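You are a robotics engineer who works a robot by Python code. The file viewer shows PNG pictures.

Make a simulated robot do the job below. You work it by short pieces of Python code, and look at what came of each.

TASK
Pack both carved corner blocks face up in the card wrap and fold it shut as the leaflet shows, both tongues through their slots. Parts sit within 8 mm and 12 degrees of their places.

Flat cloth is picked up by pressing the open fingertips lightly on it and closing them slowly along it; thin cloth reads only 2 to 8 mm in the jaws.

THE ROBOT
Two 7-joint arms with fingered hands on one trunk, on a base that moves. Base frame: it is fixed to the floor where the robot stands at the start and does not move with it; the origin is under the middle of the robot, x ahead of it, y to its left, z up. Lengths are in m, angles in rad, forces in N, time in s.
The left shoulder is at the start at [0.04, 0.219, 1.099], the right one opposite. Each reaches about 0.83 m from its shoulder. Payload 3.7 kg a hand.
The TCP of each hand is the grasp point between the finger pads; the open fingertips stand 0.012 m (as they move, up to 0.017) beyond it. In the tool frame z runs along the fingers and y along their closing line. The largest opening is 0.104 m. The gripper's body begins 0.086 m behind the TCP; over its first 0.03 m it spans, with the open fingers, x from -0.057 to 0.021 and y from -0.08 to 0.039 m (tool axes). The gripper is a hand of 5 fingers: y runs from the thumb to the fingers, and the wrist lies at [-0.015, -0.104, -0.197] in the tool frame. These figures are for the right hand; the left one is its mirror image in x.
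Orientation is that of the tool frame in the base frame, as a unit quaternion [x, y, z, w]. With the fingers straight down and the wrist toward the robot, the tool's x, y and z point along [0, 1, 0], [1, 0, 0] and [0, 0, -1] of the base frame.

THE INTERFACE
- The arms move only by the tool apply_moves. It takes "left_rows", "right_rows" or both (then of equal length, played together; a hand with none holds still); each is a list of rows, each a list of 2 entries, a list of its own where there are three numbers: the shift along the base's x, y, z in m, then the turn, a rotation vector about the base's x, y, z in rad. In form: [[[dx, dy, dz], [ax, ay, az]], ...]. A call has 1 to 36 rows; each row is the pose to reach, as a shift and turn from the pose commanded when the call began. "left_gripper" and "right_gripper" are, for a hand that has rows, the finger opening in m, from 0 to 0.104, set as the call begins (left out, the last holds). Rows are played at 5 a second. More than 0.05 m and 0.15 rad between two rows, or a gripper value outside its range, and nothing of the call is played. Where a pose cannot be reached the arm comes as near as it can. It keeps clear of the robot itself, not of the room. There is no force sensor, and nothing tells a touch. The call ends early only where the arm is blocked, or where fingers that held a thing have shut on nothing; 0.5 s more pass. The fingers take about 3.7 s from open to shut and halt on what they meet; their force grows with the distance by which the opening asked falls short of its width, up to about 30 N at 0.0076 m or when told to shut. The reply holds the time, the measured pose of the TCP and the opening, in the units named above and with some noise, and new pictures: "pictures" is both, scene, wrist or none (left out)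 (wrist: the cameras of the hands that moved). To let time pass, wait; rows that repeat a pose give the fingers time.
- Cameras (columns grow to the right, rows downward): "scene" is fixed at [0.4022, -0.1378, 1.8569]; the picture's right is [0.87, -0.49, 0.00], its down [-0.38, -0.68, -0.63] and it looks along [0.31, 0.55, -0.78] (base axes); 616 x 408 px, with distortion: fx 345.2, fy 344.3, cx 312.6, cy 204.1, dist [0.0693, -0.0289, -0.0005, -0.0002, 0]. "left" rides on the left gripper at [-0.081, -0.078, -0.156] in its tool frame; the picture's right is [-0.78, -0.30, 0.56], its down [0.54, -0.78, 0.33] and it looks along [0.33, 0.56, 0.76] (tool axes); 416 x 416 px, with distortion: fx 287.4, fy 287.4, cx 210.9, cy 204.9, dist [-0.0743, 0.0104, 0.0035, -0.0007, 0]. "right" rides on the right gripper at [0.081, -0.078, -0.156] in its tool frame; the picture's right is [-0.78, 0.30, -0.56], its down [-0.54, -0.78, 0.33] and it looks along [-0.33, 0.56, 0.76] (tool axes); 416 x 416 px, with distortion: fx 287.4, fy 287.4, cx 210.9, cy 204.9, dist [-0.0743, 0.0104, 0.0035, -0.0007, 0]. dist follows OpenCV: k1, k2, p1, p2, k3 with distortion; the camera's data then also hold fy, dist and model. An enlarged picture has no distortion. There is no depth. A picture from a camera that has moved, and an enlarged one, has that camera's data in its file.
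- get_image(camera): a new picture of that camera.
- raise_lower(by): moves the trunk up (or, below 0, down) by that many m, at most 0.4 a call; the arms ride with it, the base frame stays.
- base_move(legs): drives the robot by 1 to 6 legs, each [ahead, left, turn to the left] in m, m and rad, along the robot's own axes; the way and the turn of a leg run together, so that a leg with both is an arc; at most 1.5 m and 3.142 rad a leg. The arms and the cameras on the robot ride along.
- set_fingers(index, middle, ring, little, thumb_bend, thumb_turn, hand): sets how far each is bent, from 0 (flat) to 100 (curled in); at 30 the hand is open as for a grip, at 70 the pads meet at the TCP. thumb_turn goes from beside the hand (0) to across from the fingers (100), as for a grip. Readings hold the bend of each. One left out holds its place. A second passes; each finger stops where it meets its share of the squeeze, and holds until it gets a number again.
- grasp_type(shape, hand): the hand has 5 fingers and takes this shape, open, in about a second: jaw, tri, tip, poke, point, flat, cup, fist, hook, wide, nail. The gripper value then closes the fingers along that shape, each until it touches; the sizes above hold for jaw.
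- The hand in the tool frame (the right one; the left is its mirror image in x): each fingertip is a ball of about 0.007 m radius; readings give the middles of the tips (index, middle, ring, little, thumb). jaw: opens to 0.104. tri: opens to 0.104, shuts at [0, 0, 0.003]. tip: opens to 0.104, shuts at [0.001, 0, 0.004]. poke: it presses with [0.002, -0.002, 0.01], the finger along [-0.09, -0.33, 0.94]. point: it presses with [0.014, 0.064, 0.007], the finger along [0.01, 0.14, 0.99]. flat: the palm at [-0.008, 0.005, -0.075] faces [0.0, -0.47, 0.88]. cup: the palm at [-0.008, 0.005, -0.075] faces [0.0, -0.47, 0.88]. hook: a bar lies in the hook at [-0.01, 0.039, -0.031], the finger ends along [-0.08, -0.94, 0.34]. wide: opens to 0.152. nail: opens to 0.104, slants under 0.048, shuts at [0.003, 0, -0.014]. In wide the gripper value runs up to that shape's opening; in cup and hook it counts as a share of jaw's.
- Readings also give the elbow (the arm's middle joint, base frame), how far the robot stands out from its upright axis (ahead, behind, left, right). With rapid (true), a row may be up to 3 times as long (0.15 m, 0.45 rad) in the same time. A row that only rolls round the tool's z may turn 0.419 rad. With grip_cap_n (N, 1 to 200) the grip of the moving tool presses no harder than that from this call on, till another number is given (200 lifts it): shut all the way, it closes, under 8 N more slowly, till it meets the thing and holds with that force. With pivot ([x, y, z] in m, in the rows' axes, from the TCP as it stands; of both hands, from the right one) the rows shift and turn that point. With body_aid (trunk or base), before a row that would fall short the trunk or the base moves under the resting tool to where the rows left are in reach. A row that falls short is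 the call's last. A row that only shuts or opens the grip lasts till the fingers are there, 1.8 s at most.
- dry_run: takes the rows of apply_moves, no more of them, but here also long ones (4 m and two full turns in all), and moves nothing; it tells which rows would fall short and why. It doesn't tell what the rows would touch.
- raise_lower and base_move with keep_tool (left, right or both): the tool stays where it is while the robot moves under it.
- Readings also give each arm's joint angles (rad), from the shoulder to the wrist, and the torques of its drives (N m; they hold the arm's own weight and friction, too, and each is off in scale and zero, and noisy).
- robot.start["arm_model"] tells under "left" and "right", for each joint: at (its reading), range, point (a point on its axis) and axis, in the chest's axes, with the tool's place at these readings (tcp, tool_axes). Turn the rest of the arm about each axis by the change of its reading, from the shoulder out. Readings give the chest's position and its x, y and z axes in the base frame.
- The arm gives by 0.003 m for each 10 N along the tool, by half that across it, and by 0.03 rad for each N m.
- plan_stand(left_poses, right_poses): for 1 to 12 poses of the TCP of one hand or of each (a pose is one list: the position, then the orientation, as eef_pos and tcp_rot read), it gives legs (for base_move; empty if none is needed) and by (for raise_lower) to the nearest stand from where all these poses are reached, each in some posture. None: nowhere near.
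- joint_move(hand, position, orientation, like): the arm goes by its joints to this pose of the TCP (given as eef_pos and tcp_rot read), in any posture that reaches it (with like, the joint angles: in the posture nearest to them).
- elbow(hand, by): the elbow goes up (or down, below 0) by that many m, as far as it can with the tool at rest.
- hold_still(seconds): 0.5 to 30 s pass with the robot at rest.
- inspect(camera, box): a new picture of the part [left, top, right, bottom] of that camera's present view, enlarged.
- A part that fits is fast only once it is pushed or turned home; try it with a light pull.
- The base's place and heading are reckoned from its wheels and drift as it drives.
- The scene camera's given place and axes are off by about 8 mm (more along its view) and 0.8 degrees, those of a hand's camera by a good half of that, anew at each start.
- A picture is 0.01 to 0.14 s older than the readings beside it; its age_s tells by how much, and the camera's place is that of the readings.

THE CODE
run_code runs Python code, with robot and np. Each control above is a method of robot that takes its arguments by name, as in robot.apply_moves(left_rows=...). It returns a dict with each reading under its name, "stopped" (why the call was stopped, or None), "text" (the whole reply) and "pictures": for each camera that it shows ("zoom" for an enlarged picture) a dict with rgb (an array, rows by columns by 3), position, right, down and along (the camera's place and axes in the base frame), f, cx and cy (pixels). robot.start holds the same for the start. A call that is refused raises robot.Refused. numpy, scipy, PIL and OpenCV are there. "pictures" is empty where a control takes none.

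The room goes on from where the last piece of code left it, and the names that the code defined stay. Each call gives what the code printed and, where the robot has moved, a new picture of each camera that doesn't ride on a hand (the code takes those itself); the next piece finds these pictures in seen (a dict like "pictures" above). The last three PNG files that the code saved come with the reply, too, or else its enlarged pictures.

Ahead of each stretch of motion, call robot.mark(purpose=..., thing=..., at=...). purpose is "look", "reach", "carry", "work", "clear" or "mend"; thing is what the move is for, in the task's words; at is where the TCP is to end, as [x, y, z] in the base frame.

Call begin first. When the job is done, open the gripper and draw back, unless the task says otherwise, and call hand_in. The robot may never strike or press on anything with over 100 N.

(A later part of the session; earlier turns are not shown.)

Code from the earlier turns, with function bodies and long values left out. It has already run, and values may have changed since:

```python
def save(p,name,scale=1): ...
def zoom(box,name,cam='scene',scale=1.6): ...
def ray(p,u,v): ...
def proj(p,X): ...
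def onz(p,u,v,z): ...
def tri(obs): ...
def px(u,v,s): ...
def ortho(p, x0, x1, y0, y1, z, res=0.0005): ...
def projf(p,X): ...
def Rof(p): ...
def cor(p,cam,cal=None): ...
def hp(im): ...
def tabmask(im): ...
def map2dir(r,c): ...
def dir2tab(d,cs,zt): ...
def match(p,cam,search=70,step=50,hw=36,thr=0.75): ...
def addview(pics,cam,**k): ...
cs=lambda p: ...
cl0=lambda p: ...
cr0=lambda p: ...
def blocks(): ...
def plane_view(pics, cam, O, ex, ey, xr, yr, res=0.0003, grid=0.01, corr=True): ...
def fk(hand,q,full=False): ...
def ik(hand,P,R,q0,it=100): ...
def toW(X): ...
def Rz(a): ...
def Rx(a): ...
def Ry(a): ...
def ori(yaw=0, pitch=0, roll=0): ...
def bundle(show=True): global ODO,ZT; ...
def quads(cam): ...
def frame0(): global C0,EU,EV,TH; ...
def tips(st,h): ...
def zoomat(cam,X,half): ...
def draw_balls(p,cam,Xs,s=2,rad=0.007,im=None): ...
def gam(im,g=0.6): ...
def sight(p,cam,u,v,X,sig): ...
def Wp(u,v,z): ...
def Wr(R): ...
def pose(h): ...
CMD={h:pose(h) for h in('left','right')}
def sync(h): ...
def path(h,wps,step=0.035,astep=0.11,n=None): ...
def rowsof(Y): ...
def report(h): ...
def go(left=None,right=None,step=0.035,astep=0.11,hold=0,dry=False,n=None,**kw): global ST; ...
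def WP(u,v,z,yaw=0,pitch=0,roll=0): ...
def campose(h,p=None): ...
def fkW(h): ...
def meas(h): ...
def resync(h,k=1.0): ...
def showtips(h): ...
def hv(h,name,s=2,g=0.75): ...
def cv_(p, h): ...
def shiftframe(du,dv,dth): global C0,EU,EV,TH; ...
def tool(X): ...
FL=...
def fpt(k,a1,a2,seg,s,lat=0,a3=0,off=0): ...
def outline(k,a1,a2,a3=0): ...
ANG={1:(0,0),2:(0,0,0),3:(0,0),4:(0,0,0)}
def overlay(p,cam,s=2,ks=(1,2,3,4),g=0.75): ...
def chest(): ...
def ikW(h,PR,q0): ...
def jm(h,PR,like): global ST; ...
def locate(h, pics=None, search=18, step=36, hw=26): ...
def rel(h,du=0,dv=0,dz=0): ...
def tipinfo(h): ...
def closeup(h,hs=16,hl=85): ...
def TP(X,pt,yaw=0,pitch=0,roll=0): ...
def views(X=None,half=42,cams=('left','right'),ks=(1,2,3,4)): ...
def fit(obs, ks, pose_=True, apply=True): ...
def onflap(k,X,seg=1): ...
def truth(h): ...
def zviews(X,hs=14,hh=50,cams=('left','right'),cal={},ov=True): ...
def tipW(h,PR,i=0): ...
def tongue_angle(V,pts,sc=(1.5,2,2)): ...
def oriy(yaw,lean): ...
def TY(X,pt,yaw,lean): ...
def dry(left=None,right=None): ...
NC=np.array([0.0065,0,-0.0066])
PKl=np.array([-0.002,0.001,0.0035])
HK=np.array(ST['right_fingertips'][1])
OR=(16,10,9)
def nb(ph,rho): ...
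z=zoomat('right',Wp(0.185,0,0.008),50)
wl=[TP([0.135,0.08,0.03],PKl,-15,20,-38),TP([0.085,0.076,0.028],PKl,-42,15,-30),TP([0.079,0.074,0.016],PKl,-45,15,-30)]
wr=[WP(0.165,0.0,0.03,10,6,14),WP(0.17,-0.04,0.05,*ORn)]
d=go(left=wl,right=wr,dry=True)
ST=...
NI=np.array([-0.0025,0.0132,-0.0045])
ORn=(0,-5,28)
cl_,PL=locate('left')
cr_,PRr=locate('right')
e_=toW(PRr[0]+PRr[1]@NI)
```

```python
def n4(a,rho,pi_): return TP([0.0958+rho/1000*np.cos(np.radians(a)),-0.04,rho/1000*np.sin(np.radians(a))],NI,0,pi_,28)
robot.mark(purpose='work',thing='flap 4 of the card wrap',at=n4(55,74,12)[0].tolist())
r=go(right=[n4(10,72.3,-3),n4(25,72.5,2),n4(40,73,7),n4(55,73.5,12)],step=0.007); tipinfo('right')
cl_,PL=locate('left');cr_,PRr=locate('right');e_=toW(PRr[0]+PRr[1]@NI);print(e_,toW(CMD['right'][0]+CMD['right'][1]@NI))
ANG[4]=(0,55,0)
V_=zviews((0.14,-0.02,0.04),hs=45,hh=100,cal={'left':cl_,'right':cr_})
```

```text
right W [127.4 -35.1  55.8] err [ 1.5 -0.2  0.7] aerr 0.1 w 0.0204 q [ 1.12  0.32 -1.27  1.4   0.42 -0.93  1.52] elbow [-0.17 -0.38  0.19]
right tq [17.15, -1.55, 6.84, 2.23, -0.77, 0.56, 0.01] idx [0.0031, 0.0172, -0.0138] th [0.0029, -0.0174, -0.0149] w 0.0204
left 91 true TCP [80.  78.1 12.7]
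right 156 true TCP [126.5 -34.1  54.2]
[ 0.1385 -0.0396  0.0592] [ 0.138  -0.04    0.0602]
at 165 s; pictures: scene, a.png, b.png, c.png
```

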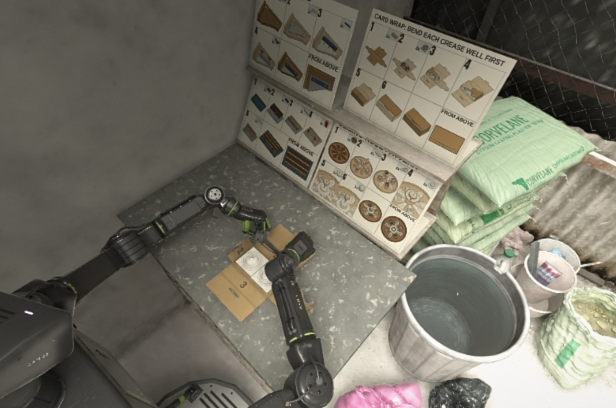

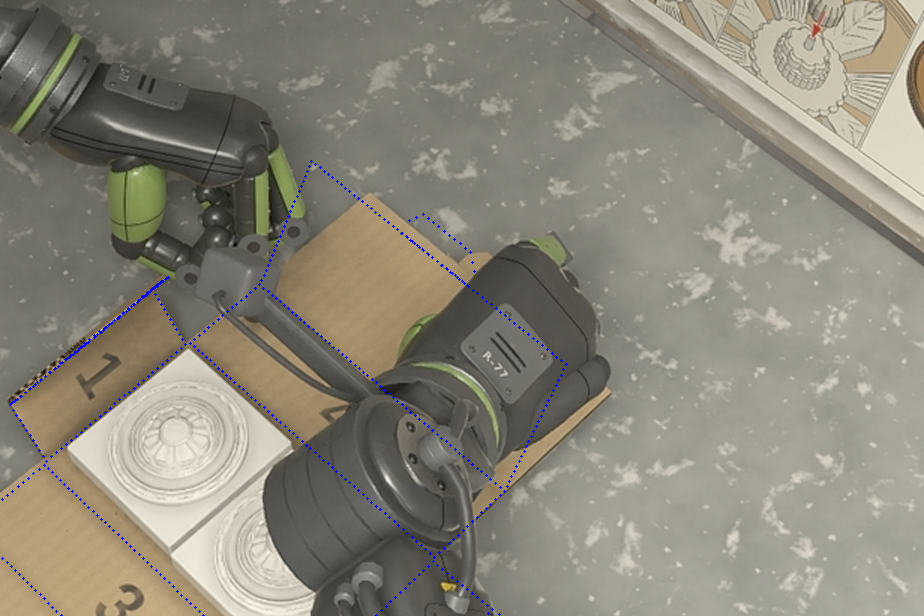

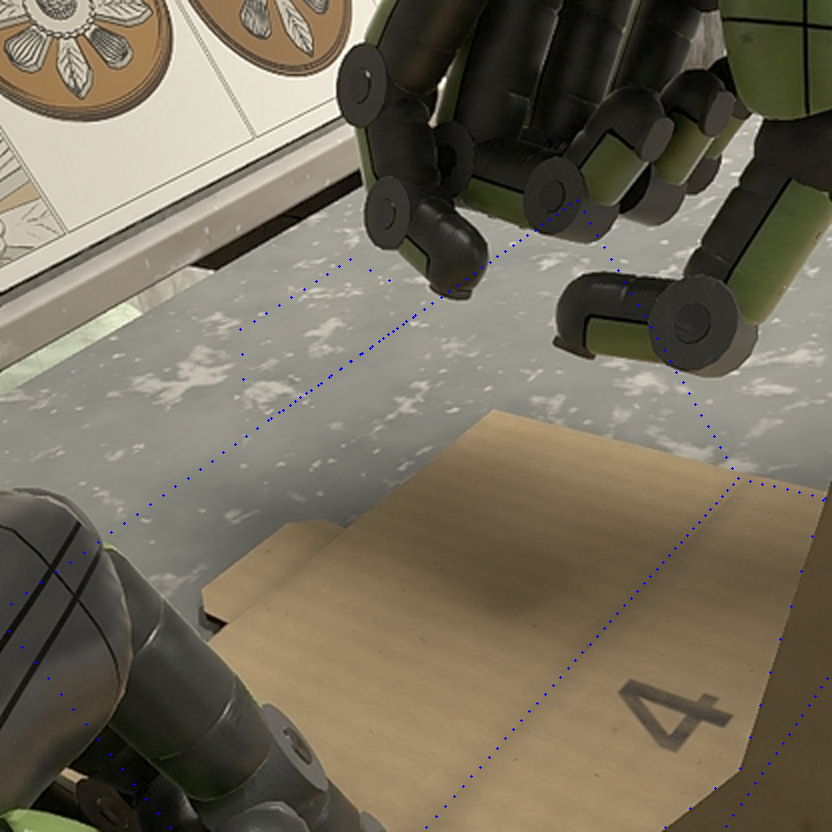

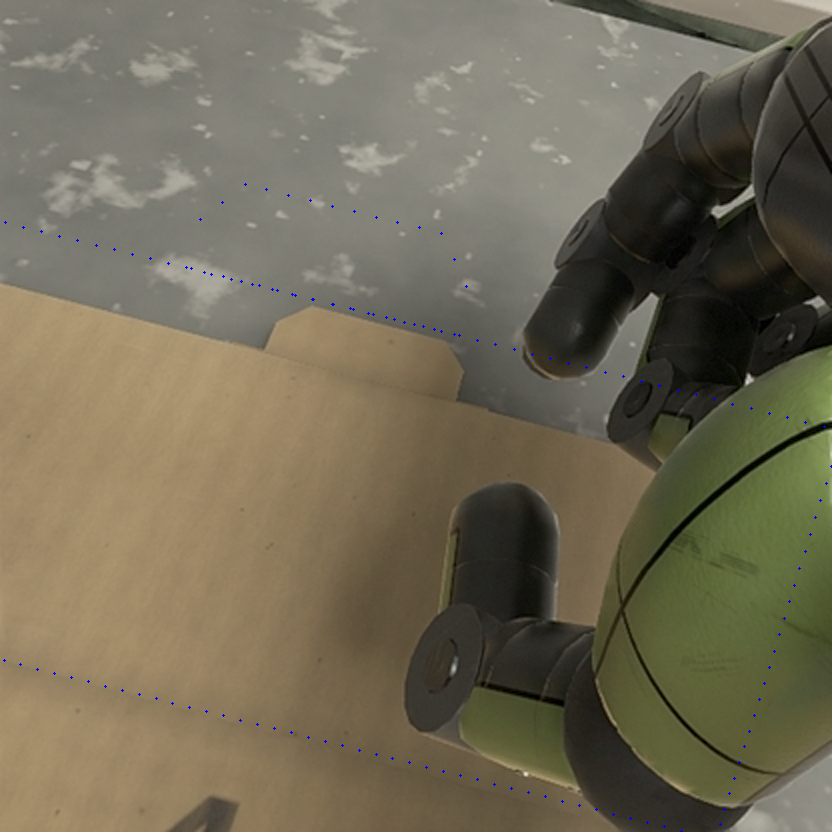

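```python
qs=cor(V_['scene'],'scene');ql_=cor(V_['left'],'left',cl_);qr_=cor(V_['right'],'right',cr_)
ANG[4]=(0,5,0)
fit([(qs,1.5,367,192,4,1,78.2,88.4,1),(qs,1.5,611,393,4,1,78.2,-88.4,1),(qs,1.5,44,457,1,0,0,45.4,1),(ql_,2,493,409,4,1,78.2,-88.4,1),(ql_,2,739,474,4,1,0,-88.4,1),
(ql_,2,203,585,4,2,16,16.5,1),(ql_,2,285,522,4,2,16,-16.5,1),(qr_,2,312,305,4,2,16,16.5,1),(qr_,2,448,342,4,2,16,-16.5,1),(qr_,2,265,349,4,1,78.2,22.5,1),(qr_,2,458,401,4,1,78.2,-22.5,1)],[4])
print(fpt(4,*ANG[4][:2],1,78.2),fpt(4,*ANG[4][:2],2,16,0,ANG[4][2]))
print(toW(tri([(ql_,*px(203,585,2)),(qr_,*px(312,305,2))])[0]),toW(tri([(ql_,*px(285,522,2)),(qr_,*px(448,342,2))])[0]))
V_=zviews((0.18,0.0,0.01),hs=45,hh=45,cal={'left':cl_,'right':cr_})
```

```text
shift [-0.88  1.22 -0.98] {4: [0.3, 0.8, 0.9]} res mm [1.8 1.2 0.8 0.3 2.3 1.3 0.5 0.5 0.4 0.8 0.4]
frame [0.5189 0.4025 0.8385] 15.569463377751344
[0.174 0.    0.003] [0.19   0.     0.0036]
[0.189  0.0158 0.0056] [ 0.1904 -0.0165  0.0039]
at 165 s; pictures: a.png, b.png, c.png
```

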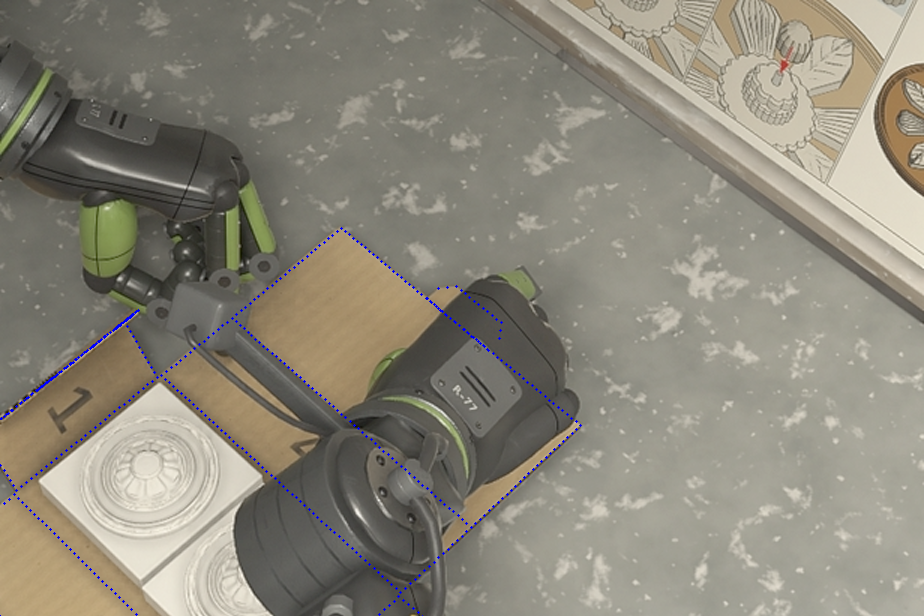

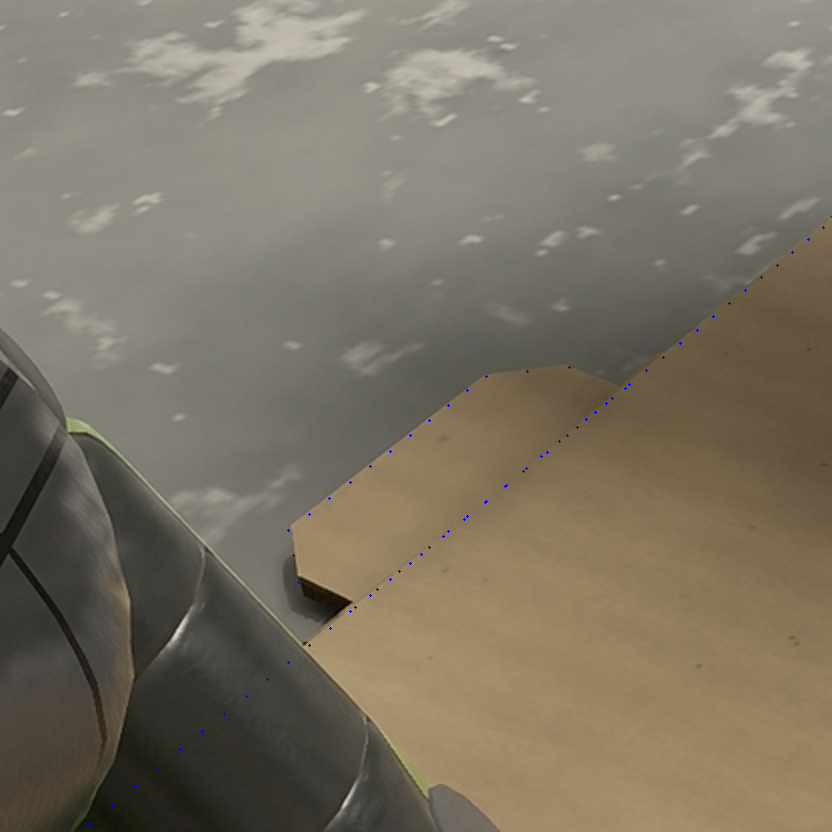

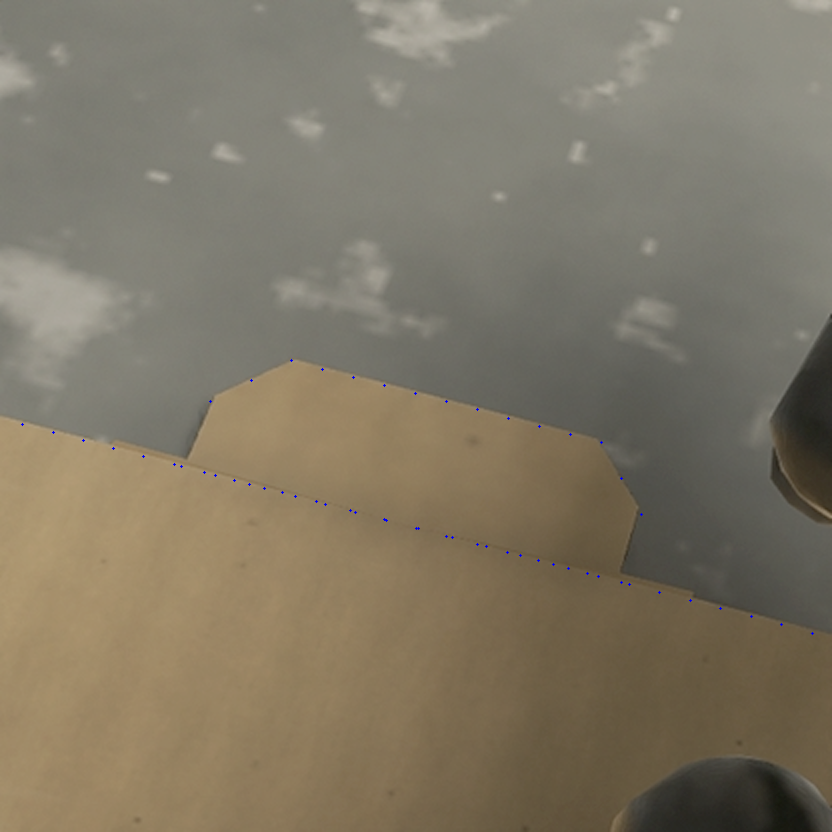

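```python
truth('right');truth('left')
wl=[TP([0.082,0.08,0.03],PKl,-43,15,-31),TP([0.12,0.105,0.032],PKl,-25,18,-38),TP([0.158,0.106,0.014],PKl,-12,20,-42)]
wr=[TY([0.165,-0.025,0.055],NC,55,32),TY([0.177,-0.002,0.03],NC,88,42),TY([0.1785,0,0.007],NC,90,42)]
d=go(left=wl,right=wr,dry=True,step=0.02)
dry(right=wr+[TY(fpt(4,20,3,2,4),NC,90,52),TY(fpt(4,45,10,2,4),NC,90,68)])
if 'every row' in d['text']:
    robot.mark(purpose='mend',thing='flap 4 of the card wrap',at=Wp(0.178,0,0).tolist())
    r=go(left=wl,right=wr,step=0.02,right_gripper=0.045);tipinfo('right')
    cl_,PL=truth('left');cr_,PRr=truth('right');print(toW(PRr[0]+PRr[1]@NC),tipW('left',PL))
    V_=zviews((0.178,0.02,0.005),hs=45,hh=90,cal={'left':cl_,'right':cr_})
```

```text
right 156 true TCP [128.  -33.1  54.2]
left 92 true TCP [79.6 78.3 12.7]
20 rows every row is in reach
left fingertips at the last pose, as now bent (base frame): [[0.643, 0.546, 0.848], [0.619, 0.583, 0.874], [0.612, 0.599, 0.868], [0.607, 0.611, 0.865], [0.622, 0.568, 0.88]]
right fingertips at the last pose, as now bent (base frame): [[0.684, 0.466, 0.854], [0.676, 0.442, 0.887], [0.683, 0.441, 0.904], [0.688, 0.441, 0.916], [0.693, 0.432, 0.855]]
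every row is in reach
left W [155.6 109.3   9.9] err [-0.9 -0.8 -4.9] aerr 0.3 w 0.0 q [ 0.84  0.45 -0.65  0.91  1.66 -0.65 -0.21] elbow [-0.28  0.26  0.14]
right W [187.    2.4   7.8] err [-1.4  2.2  1.4] aerr 0.2 w 0.044 q [ 1.6  -0.12 -2.57  0.76  0.5   0.15  0.86] elbow [-0.14 -0.25  0.31]
right tq [19.15, -1.46, 3.11, -4.92, 0.07, -0.16, 0.04] idx [0.001, 0.0303, -0.0136] th [0.0014, -0.0293, -0.0142] w 0.044
left 68 true TCP [155.3 108.4   8.7]
right 37 true TCP [187.4   0.7   5.6]
[0.1781 0.0013 0.0068] [154.6 104.8   9.1]
at 170 s; pictures: scene, a.png, b.png, c.png
```

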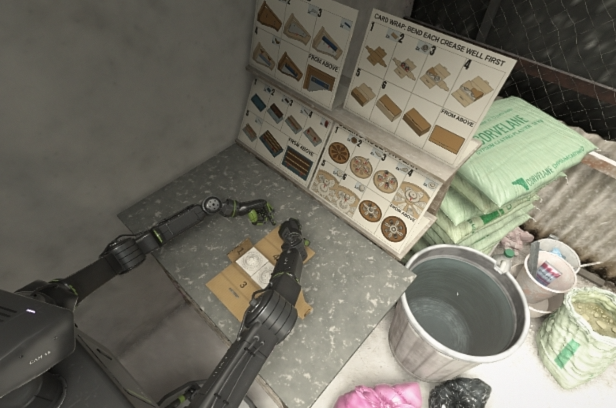

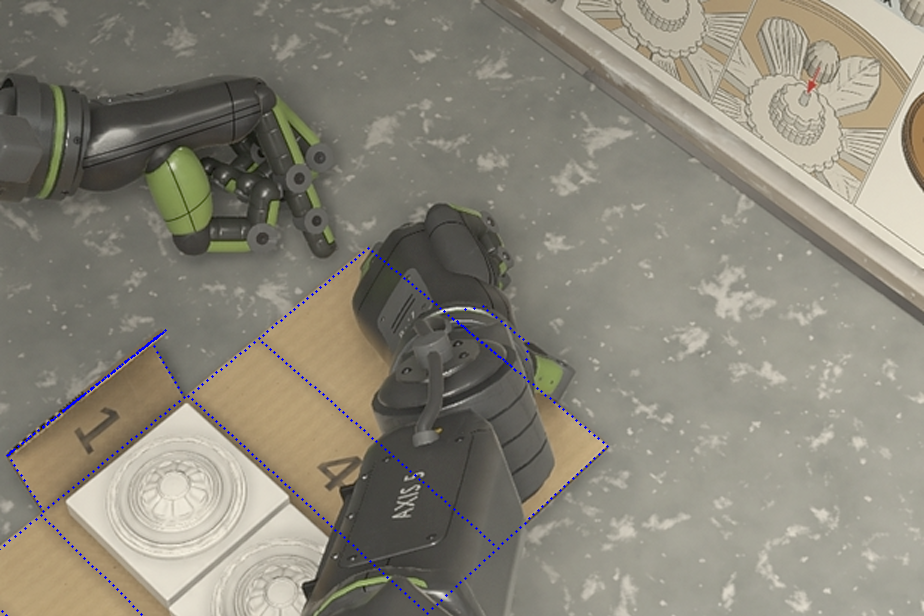

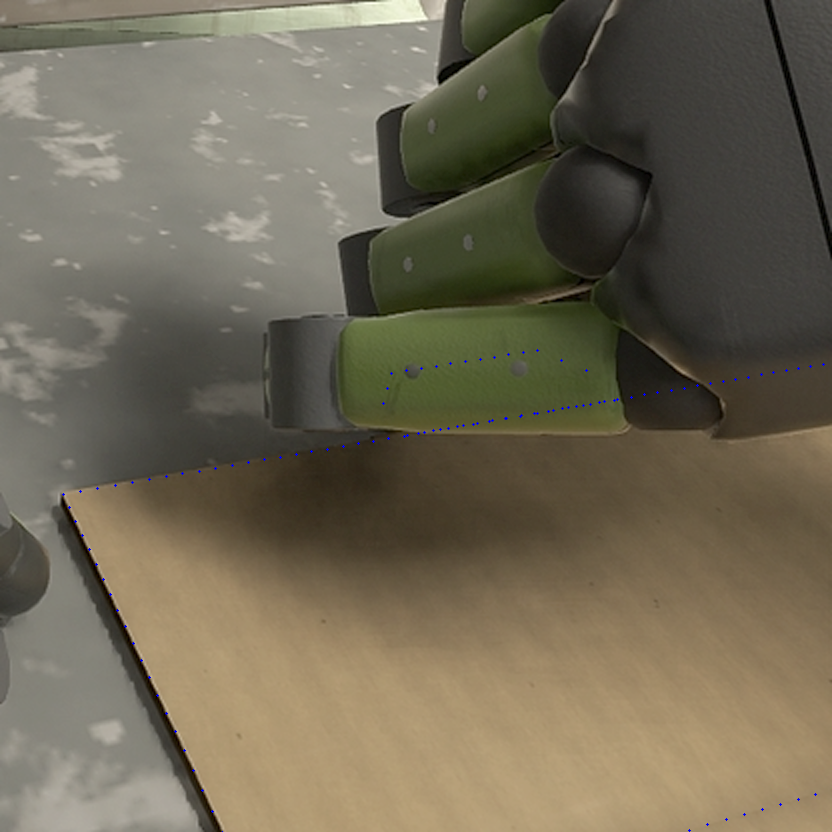

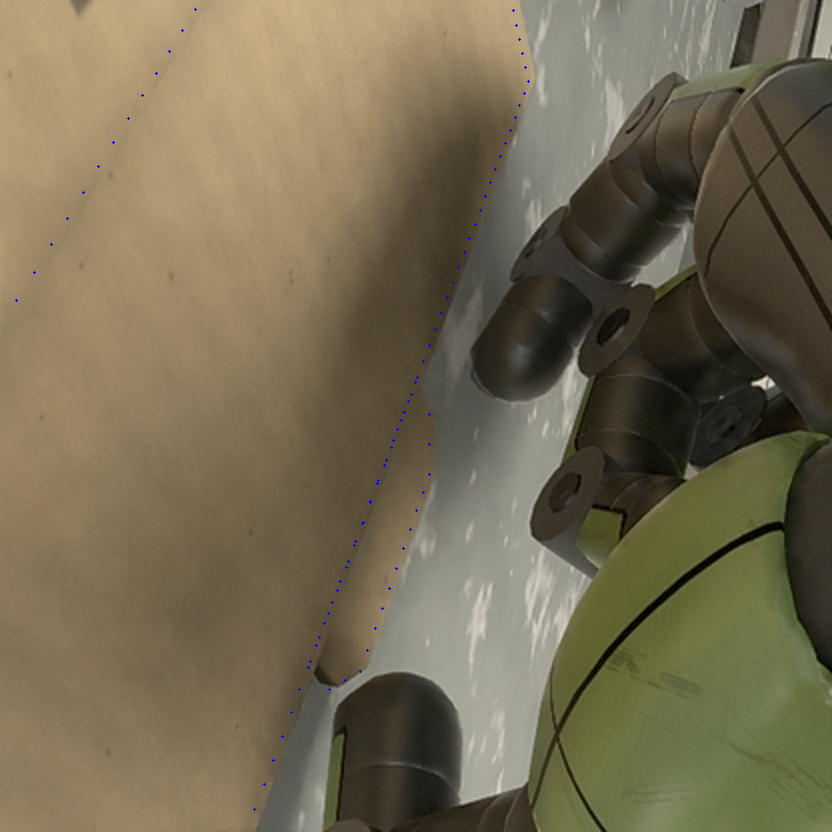

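```python
import inspect as _i, time
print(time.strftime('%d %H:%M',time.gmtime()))
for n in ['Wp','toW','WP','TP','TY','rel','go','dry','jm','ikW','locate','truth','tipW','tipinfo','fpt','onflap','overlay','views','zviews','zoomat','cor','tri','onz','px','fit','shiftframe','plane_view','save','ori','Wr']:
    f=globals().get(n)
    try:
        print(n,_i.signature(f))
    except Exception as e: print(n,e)
print(FL); print(ANG)
views(Wp(0.15,0.0,0.0),0.22,['scene','right','left'])
```

```text
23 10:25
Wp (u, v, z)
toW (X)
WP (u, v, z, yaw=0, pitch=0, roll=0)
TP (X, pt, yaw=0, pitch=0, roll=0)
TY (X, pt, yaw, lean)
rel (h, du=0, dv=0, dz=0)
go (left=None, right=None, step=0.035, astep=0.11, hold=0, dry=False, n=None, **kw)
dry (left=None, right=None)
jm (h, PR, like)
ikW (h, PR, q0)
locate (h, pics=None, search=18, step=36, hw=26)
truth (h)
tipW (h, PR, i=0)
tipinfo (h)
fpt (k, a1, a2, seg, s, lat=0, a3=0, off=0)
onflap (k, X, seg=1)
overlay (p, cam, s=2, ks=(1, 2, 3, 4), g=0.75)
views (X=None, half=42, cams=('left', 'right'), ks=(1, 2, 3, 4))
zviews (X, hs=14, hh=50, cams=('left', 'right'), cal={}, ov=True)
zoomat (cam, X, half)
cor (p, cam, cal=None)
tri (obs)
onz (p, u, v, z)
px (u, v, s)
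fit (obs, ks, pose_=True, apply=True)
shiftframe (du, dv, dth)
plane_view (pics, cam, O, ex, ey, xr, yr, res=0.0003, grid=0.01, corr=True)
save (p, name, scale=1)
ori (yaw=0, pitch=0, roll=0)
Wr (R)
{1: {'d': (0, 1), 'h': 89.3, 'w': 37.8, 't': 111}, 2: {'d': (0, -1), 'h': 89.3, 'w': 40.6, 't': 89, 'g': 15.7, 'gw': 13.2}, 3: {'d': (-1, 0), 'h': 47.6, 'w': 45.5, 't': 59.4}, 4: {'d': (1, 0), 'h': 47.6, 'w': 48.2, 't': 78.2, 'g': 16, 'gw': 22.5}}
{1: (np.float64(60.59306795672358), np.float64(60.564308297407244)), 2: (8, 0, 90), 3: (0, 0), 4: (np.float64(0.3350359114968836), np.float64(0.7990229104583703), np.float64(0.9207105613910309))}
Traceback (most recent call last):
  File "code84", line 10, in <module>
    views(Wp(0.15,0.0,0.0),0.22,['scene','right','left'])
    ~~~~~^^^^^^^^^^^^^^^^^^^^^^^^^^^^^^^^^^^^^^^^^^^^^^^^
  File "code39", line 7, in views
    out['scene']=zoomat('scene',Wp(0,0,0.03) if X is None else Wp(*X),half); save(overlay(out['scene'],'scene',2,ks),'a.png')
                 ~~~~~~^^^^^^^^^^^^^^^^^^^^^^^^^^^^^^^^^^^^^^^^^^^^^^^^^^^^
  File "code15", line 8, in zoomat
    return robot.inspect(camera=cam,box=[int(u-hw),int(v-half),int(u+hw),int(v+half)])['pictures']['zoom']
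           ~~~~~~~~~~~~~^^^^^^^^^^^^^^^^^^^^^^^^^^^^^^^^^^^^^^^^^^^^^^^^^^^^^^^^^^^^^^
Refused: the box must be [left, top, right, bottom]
at 170 s; pictures: none, as the robot has not moved
```

```python
V=views((0.06,0.0,0.02),55)
```

```text
at 170 s; pictures: a.png, b.png, c.png
```

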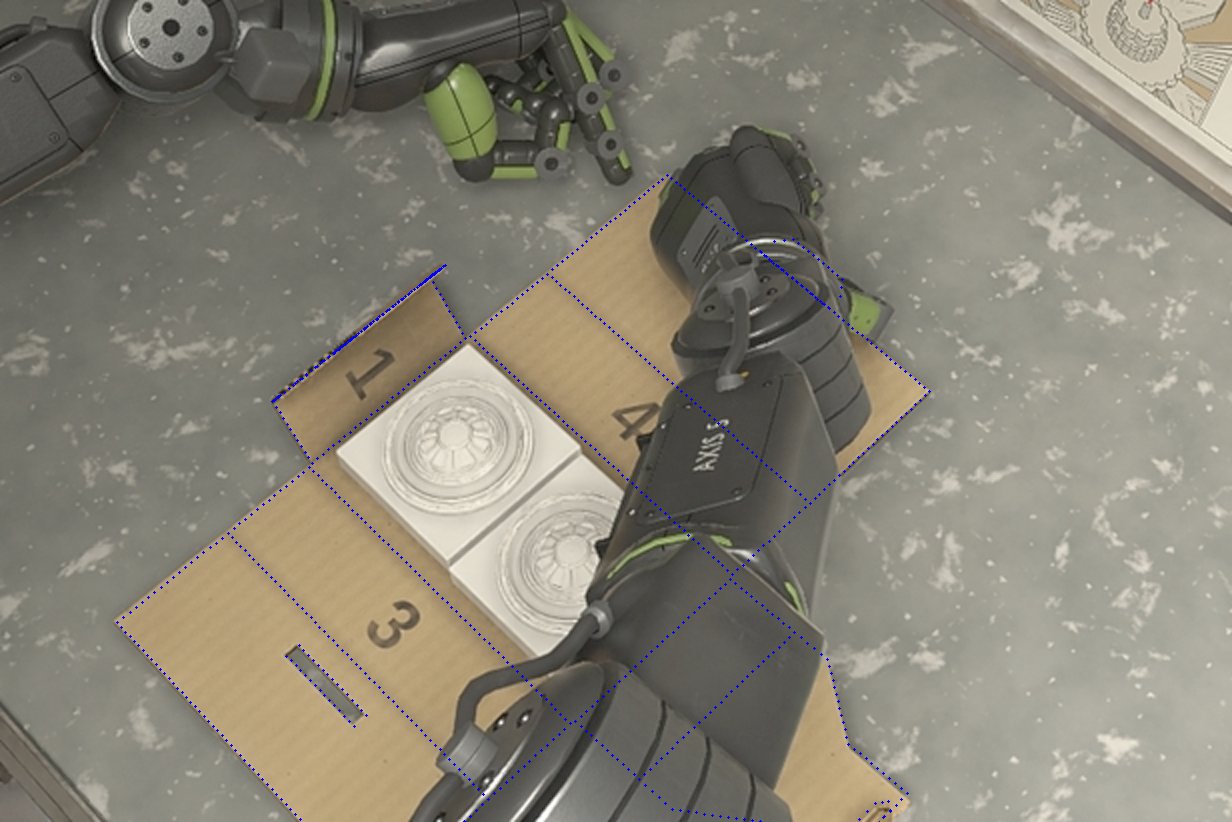

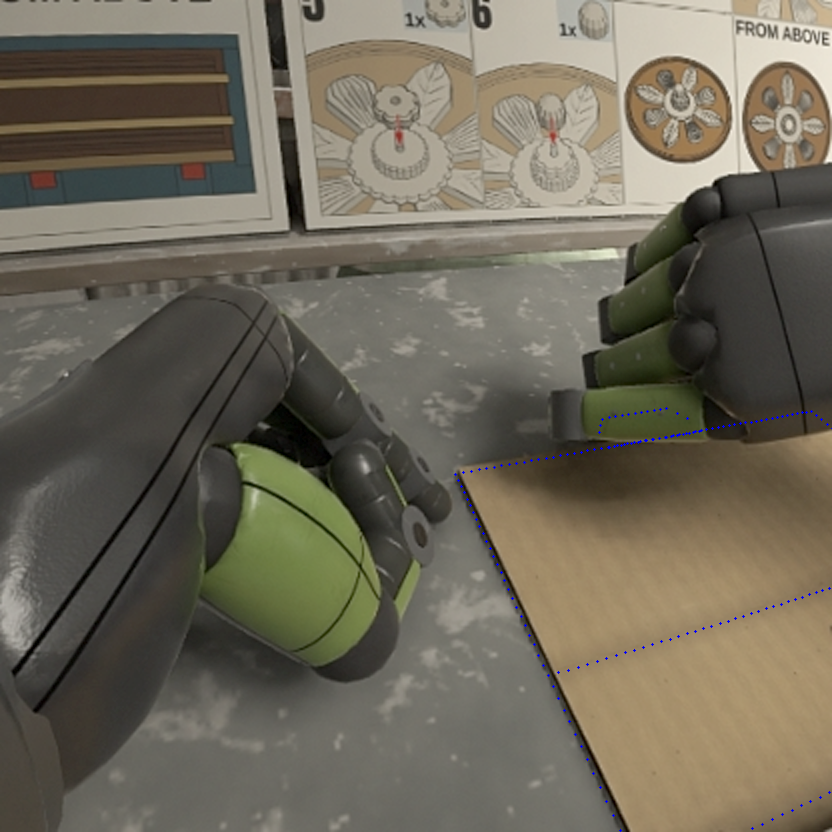

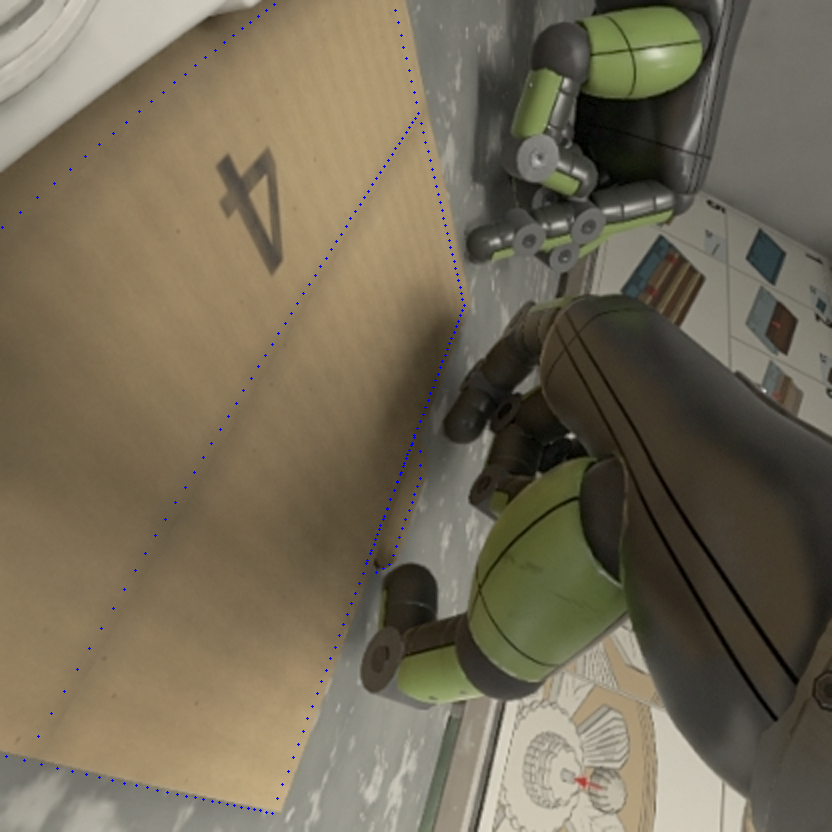

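```python
P=TY([0.178,0,-0.0012],NC,90,42)
robot.mark(purpose='reach',thing='tongue of flap 4',at=list(P[0]))
r=go(right=[P],step=0.003)
cal,PR=locate('right')
print(cal)
print('corner',toW(PR[0]+PR[1].apply(NC))*1000 if hasattr(PR[1],'apply') else toW(PR[0]+PR[1]@np.array(NC))*1000)
print(tipW('right',PR,0),tipW('right',PR,4))
Z=zviews((0.18,0,0.003),14,50,cal={'right':cal})
```

```text
right W [186.9  -1.1   0.6] err [-0.1 -1.1  2.4] aerr 0.2 w 0.0447 q [ 1.57 -0.1  -2.5   0.74  0.31  0.14  0.98] elbow [-0.14 -0.26  0.31]
right 25 true TCP [187.2  -2.1  -1.9]
[ 0.0012  0.0028 -0.0011 -0.0007 -0.0038  0.0028]
corner [177.9252  -2.0387  -1.3669]
[177.5  28.3   7.4] [177.5 -31.7   9. ]
at 171 s; pictures: scene, a.png, b.png, c.png
```

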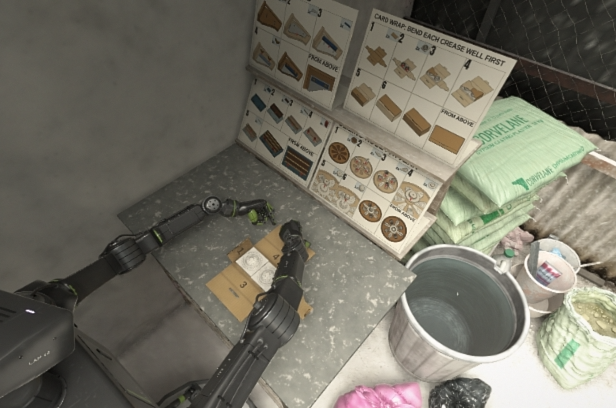

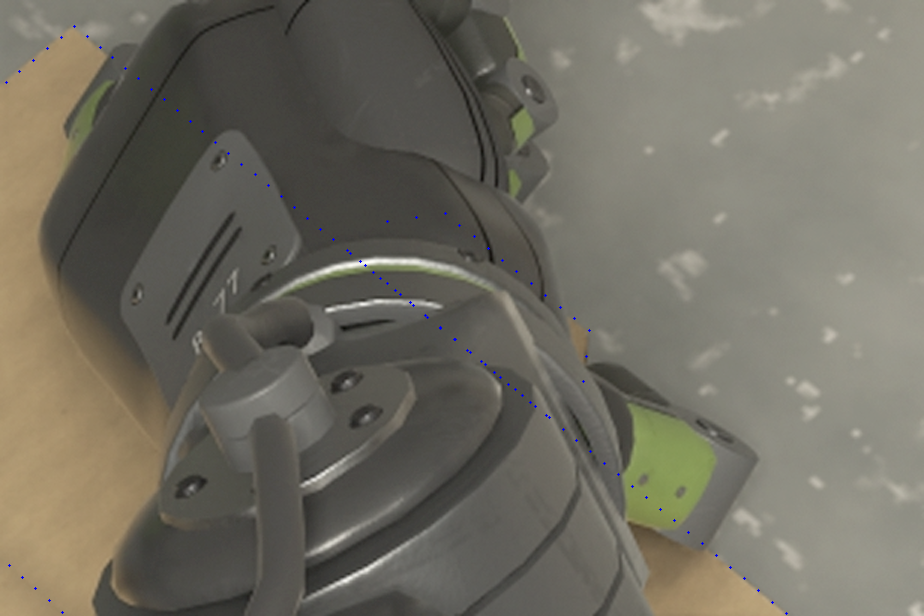

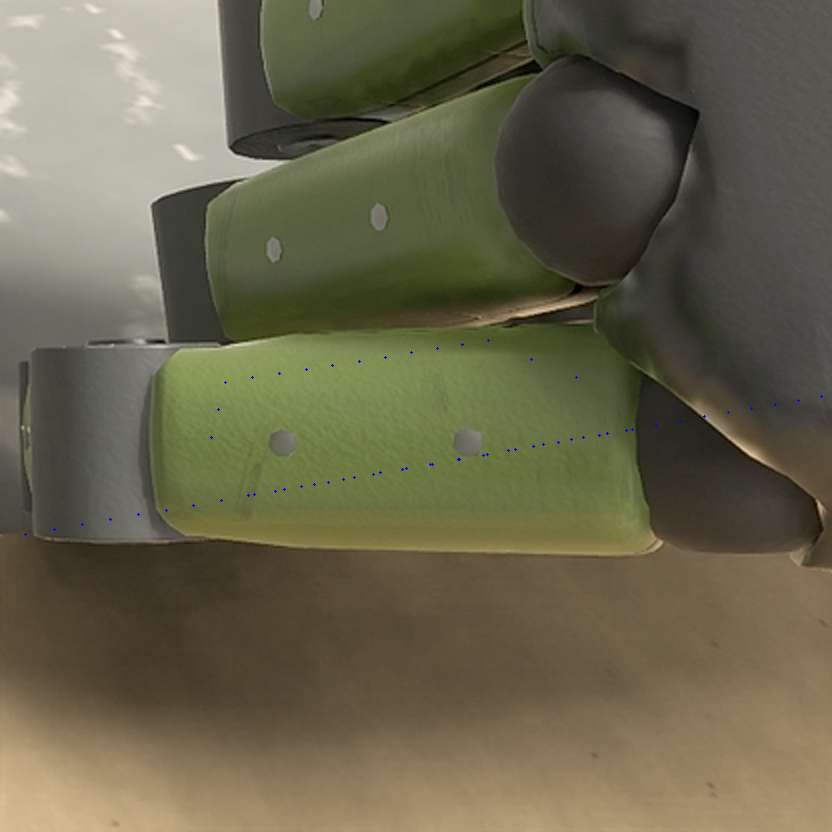

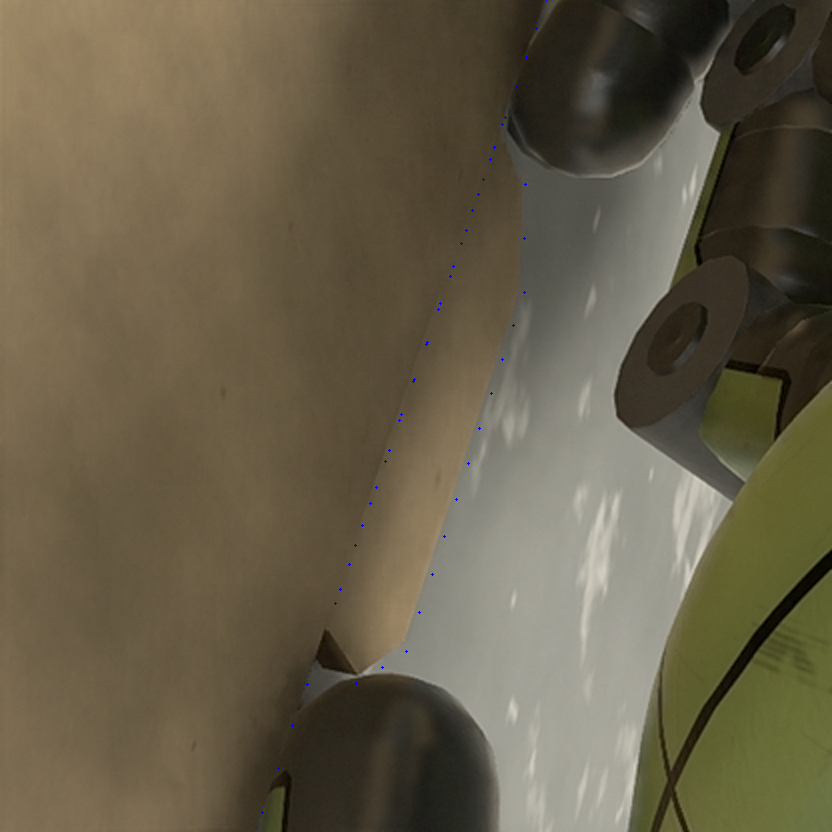

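```python
robot.mark(purpose='work',thing='flap 4',at=list(TY(fpt(4,13.5,0,2,4.3),NC,90,48)[0]))
r=go(right=[CMD['right']],hold=3,right_gripper=0.028,grip_cap_n=7)
w=r['right']['gripper_width'] if 'right' in r and isinstance(r['right'],dict) and 'gripper_width' in r['right'] else None
print([k for k in r.keys()])
```

```text
right W [187.1  -0.6   0.8] err [ 0.  -0.6  2.6] aerr 0.1 w 0.0376 q [ 1.57 -0.1  -2.51  0.74  0.31  0.14  0.98] elbow [-0.14 -0.26  0.31]
['stopped', 'text', 't', 'left_eef_pos', 'left_tcp_rot', 'left_width', 'left_shape', 'left_bend', 'left_fingertips', 'left_joint angles', 'left_joint torques', 'left_elbow', 'right_eef_pos', 'right_tcp_rot', 'right_width', 'right_shape', 'right_bend', 'right_fingertips', 'right_joint angles', 'right_joint torques', 'right_elbow', "right joints allow a turn about the tool's z of", 'trunk travel left (down, up)', 'robot x, y, heading', 'stands out', 'chest position', 'chest axes', 'pictures']
at 173 s; pictures: scene
```

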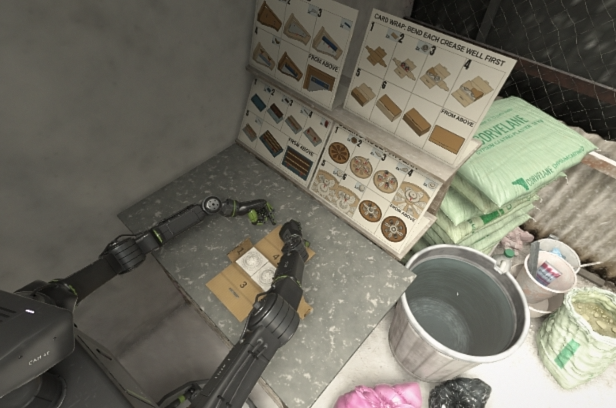

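```python
path=[TY(fpt(4,a,0,2,4.3),NC,90,l) for a,l in [(2.5,43),(6,44),(9.5,46),(13.5,48)]]
r=go(right=path,step=0.006)
cal,PR=locate('right')
print(tipW('right',PR,0),tipW('right',PR,4))
Z=zviews((0.16,0.04,0.02),30,110,cal={'right':cal})
```

```text
Traceback (most recent call last):
  File "code88", line 3, in <module>
    r=go(right=path,step=0.006)
  File "code17", line 27, in go
    if n is None: n=max(len(path(h,w,step,astep)) for h,w in W.items())
                    ~~~^^^^^^^^^^^^^^^^^^^^^^^^^^^^^^^^^^^^^^^^^^^^^^^^
  File "code17", line 27, in <genexpr>
    if n is None: n=max(len(path(h,w,step,astep)) for h,w in W.items())
                            ~~~~^^^^^^^^^^^^^^^^
TypeError: 'list' object is not callable
at 173 s; pictures: none, as the robot has not moved
```

```python
import dis,gc,types,linecache
print([o for o in gc.get_objects() if isinstance(o,types.FunctionType) and o.__name__=='path'])
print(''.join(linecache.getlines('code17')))
```

```text
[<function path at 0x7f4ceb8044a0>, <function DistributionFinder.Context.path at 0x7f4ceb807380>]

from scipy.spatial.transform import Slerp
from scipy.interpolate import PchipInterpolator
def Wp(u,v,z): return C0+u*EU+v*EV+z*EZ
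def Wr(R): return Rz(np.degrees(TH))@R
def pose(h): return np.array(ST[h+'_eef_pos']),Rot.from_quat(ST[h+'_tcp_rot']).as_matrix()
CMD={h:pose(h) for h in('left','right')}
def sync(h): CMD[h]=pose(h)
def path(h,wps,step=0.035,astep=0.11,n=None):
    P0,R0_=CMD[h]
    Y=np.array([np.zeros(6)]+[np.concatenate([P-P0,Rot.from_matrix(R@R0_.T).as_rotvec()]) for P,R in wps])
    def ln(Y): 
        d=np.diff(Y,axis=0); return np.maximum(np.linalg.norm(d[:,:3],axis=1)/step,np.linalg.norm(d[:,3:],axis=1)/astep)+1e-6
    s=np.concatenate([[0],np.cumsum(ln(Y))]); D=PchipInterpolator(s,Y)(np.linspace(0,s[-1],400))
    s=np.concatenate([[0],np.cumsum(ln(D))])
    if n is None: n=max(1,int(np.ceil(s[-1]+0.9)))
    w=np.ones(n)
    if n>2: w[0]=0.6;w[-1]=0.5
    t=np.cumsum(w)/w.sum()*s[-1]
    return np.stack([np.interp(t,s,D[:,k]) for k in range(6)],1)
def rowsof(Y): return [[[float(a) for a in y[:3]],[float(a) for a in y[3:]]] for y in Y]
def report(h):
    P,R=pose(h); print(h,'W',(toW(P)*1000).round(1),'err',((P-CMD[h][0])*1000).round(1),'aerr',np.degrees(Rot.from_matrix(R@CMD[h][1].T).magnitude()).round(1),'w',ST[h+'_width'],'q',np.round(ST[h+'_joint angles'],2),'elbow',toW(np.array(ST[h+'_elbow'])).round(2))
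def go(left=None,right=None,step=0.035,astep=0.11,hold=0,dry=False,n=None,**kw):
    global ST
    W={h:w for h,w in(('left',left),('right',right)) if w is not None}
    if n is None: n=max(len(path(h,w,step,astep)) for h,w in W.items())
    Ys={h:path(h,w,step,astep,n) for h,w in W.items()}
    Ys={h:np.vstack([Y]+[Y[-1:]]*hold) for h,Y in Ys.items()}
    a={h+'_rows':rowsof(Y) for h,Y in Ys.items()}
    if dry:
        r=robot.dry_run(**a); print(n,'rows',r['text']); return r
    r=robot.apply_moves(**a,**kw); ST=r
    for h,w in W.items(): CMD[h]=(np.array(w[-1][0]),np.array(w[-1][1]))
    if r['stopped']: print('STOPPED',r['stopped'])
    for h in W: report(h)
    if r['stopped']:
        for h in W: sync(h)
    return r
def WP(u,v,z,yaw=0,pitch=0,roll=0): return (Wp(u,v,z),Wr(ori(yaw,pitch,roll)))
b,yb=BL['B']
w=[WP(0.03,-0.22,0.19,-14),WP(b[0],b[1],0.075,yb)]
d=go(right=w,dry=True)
at 173 s; pictures: none, as the robot has not moved
```

```python
import ast
def src(name,cell=None):
    f=globals()[name] if cell is None else None
    cell=cell or f.__code__.co_filename
    t=''.join(linecache.getlines(cell))
    for nd in ast.parse(t).body:
        if isinstance(nd,ast.FunctionDef) and nd.name==name: return ast.get_source_segment(t,nd)
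exec(src('path','code17'))
for n in ['ori','TP','TY','rel','dry','jm','ikW','fk','locate','truth','tipW','tipinfo','tips','fpt','onflap','overlay','views','zviews','cor','fit','shiftframe','tri','onz','px']:
    try: print(src(n))
    except Exception as e: print(n,e)
```

```text
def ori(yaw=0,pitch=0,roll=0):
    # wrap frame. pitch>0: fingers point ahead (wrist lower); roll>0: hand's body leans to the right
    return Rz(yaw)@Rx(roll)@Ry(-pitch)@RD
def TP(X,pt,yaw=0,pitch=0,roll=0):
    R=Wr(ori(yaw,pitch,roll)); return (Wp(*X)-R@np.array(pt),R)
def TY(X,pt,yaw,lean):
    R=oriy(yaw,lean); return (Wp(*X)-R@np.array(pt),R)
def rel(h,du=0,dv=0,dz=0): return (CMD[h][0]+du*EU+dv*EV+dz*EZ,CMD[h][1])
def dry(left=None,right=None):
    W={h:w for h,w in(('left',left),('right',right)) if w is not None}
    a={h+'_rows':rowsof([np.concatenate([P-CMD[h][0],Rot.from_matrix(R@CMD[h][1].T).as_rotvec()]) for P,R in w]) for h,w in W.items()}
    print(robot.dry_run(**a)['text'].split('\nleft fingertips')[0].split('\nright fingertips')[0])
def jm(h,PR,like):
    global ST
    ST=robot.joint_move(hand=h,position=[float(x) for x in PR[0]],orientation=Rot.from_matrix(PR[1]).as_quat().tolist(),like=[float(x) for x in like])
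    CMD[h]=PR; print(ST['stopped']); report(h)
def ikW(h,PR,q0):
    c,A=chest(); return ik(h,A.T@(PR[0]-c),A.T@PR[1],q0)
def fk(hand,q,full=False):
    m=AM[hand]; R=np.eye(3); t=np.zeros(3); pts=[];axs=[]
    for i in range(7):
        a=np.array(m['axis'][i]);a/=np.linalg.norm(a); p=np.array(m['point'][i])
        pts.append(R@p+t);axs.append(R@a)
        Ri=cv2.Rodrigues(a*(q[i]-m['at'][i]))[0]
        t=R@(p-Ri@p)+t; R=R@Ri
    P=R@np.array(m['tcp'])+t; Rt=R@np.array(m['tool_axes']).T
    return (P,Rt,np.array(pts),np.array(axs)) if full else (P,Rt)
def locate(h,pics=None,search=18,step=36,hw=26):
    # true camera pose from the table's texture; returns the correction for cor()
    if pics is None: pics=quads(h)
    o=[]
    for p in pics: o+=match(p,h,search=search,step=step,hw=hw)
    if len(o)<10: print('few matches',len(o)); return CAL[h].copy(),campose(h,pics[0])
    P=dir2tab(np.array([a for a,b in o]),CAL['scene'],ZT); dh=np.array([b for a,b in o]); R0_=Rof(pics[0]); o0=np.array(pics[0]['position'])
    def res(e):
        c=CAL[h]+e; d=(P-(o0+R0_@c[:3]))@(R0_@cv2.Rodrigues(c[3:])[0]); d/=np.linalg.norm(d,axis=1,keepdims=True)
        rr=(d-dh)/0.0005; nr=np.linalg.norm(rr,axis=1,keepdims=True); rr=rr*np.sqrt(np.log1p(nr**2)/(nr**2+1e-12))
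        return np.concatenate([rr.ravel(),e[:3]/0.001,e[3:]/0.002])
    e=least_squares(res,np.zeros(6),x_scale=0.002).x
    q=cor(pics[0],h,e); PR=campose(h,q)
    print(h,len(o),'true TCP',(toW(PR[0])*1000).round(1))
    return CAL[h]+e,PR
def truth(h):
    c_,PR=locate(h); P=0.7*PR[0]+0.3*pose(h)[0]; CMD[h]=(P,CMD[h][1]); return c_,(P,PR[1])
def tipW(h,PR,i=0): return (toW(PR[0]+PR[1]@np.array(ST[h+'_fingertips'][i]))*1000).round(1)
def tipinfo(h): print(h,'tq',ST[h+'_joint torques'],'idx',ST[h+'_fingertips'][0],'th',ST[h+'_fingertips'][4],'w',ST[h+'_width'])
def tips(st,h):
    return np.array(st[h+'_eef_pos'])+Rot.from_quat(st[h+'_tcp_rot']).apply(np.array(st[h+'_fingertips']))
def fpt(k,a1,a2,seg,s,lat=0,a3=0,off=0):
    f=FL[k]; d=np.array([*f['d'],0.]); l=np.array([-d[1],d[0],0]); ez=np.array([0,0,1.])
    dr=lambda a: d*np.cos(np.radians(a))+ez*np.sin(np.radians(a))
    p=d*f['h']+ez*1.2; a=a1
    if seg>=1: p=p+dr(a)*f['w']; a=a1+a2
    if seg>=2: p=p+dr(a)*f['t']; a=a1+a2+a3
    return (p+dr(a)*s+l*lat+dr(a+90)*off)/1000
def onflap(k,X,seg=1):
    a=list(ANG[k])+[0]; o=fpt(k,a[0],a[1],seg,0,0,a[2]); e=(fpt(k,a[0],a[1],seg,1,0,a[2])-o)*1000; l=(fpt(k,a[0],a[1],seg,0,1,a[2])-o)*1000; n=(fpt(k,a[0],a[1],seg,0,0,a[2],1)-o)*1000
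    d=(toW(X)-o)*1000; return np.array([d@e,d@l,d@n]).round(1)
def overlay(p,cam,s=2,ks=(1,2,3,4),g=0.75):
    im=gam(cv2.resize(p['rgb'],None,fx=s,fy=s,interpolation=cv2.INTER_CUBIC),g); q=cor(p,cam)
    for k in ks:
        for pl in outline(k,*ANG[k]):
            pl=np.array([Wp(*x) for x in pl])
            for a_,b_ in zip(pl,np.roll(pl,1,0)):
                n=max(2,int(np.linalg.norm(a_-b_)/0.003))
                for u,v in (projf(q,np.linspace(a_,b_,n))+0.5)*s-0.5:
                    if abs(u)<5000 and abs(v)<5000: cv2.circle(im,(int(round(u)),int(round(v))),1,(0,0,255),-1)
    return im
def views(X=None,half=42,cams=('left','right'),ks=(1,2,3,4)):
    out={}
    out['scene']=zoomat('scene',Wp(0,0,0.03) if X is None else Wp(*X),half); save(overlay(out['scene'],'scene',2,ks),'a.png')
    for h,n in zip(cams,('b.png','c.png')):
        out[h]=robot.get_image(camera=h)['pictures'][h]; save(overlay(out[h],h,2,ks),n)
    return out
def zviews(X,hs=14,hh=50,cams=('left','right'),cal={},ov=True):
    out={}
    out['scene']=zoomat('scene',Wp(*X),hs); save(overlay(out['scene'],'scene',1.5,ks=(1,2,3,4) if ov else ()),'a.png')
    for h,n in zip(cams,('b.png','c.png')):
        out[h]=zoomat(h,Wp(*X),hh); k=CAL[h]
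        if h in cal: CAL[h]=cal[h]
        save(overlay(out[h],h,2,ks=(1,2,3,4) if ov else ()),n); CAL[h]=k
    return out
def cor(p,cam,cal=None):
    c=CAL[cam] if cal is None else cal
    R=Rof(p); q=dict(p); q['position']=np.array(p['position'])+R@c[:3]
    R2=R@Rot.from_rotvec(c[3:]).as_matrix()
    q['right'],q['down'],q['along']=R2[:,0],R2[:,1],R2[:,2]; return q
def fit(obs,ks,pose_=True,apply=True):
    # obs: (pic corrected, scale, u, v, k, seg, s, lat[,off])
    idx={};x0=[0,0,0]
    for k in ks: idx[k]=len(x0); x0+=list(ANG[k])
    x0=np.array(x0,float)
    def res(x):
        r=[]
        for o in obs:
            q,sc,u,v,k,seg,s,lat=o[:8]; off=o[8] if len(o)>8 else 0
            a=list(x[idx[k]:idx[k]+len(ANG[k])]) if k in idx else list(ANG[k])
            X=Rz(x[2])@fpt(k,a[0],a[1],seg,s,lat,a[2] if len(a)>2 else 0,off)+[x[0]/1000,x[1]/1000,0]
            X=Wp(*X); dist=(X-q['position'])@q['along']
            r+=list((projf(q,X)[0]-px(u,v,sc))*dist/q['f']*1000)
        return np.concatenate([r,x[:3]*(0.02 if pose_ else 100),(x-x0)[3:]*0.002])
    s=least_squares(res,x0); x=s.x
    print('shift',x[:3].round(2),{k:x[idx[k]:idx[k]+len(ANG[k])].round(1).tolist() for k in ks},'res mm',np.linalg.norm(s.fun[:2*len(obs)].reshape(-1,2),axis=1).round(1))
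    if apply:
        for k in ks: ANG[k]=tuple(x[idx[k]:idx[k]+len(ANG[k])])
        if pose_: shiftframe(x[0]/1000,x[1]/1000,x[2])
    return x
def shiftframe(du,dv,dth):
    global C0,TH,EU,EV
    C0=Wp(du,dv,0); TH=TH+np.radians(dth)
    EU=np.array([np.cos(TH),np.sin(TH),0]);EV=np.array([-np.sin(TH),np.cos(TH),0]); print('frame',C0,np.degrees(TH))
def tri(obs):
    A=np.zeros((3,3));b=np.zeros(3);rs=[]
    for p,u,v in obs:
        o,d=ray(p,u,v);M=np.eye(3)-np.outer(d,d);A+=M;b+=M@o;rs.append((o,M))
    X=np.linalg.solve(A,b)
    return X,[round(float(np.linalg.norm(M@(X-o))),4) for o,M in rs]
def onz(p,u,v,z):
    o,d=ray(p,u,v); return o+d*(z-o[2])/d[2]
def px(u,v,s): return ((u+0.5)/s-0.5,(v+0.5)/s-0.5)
at 173 s; pictures: none, as the robot has not moved
```

```python
wps=[TY(fpt(4,a,0,2,4.3),NC,90,l) for a,l in [(2.5,43),(6,44),(9.5,46),(13.5,48)]]
r=go(right=wps,step=0.006)
cal,PR=locate('right')
print(tipW('right',PR,0),tipW('right',PR,4))
Z=zviews((0.16,0.04,0.02),30,110,cal={'right':cal})
```

```text
right W [185.6  -0.8  32.1] err [ 1.8 -0.3 -0. ] aerr 0.4 w 0.0362 q [ 1.64 -0.01 -2.38  0.94  0.25 -0.04  0.88] elbow [-0.14 -0.28  0.33]
right 11 true TCP [185.5  -3.3  30.4]
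[174.8  22.5  37.3] [173.3 -30.2  40.8]
at 175 s; pictures: scene, a.png, b.png, c.png
```

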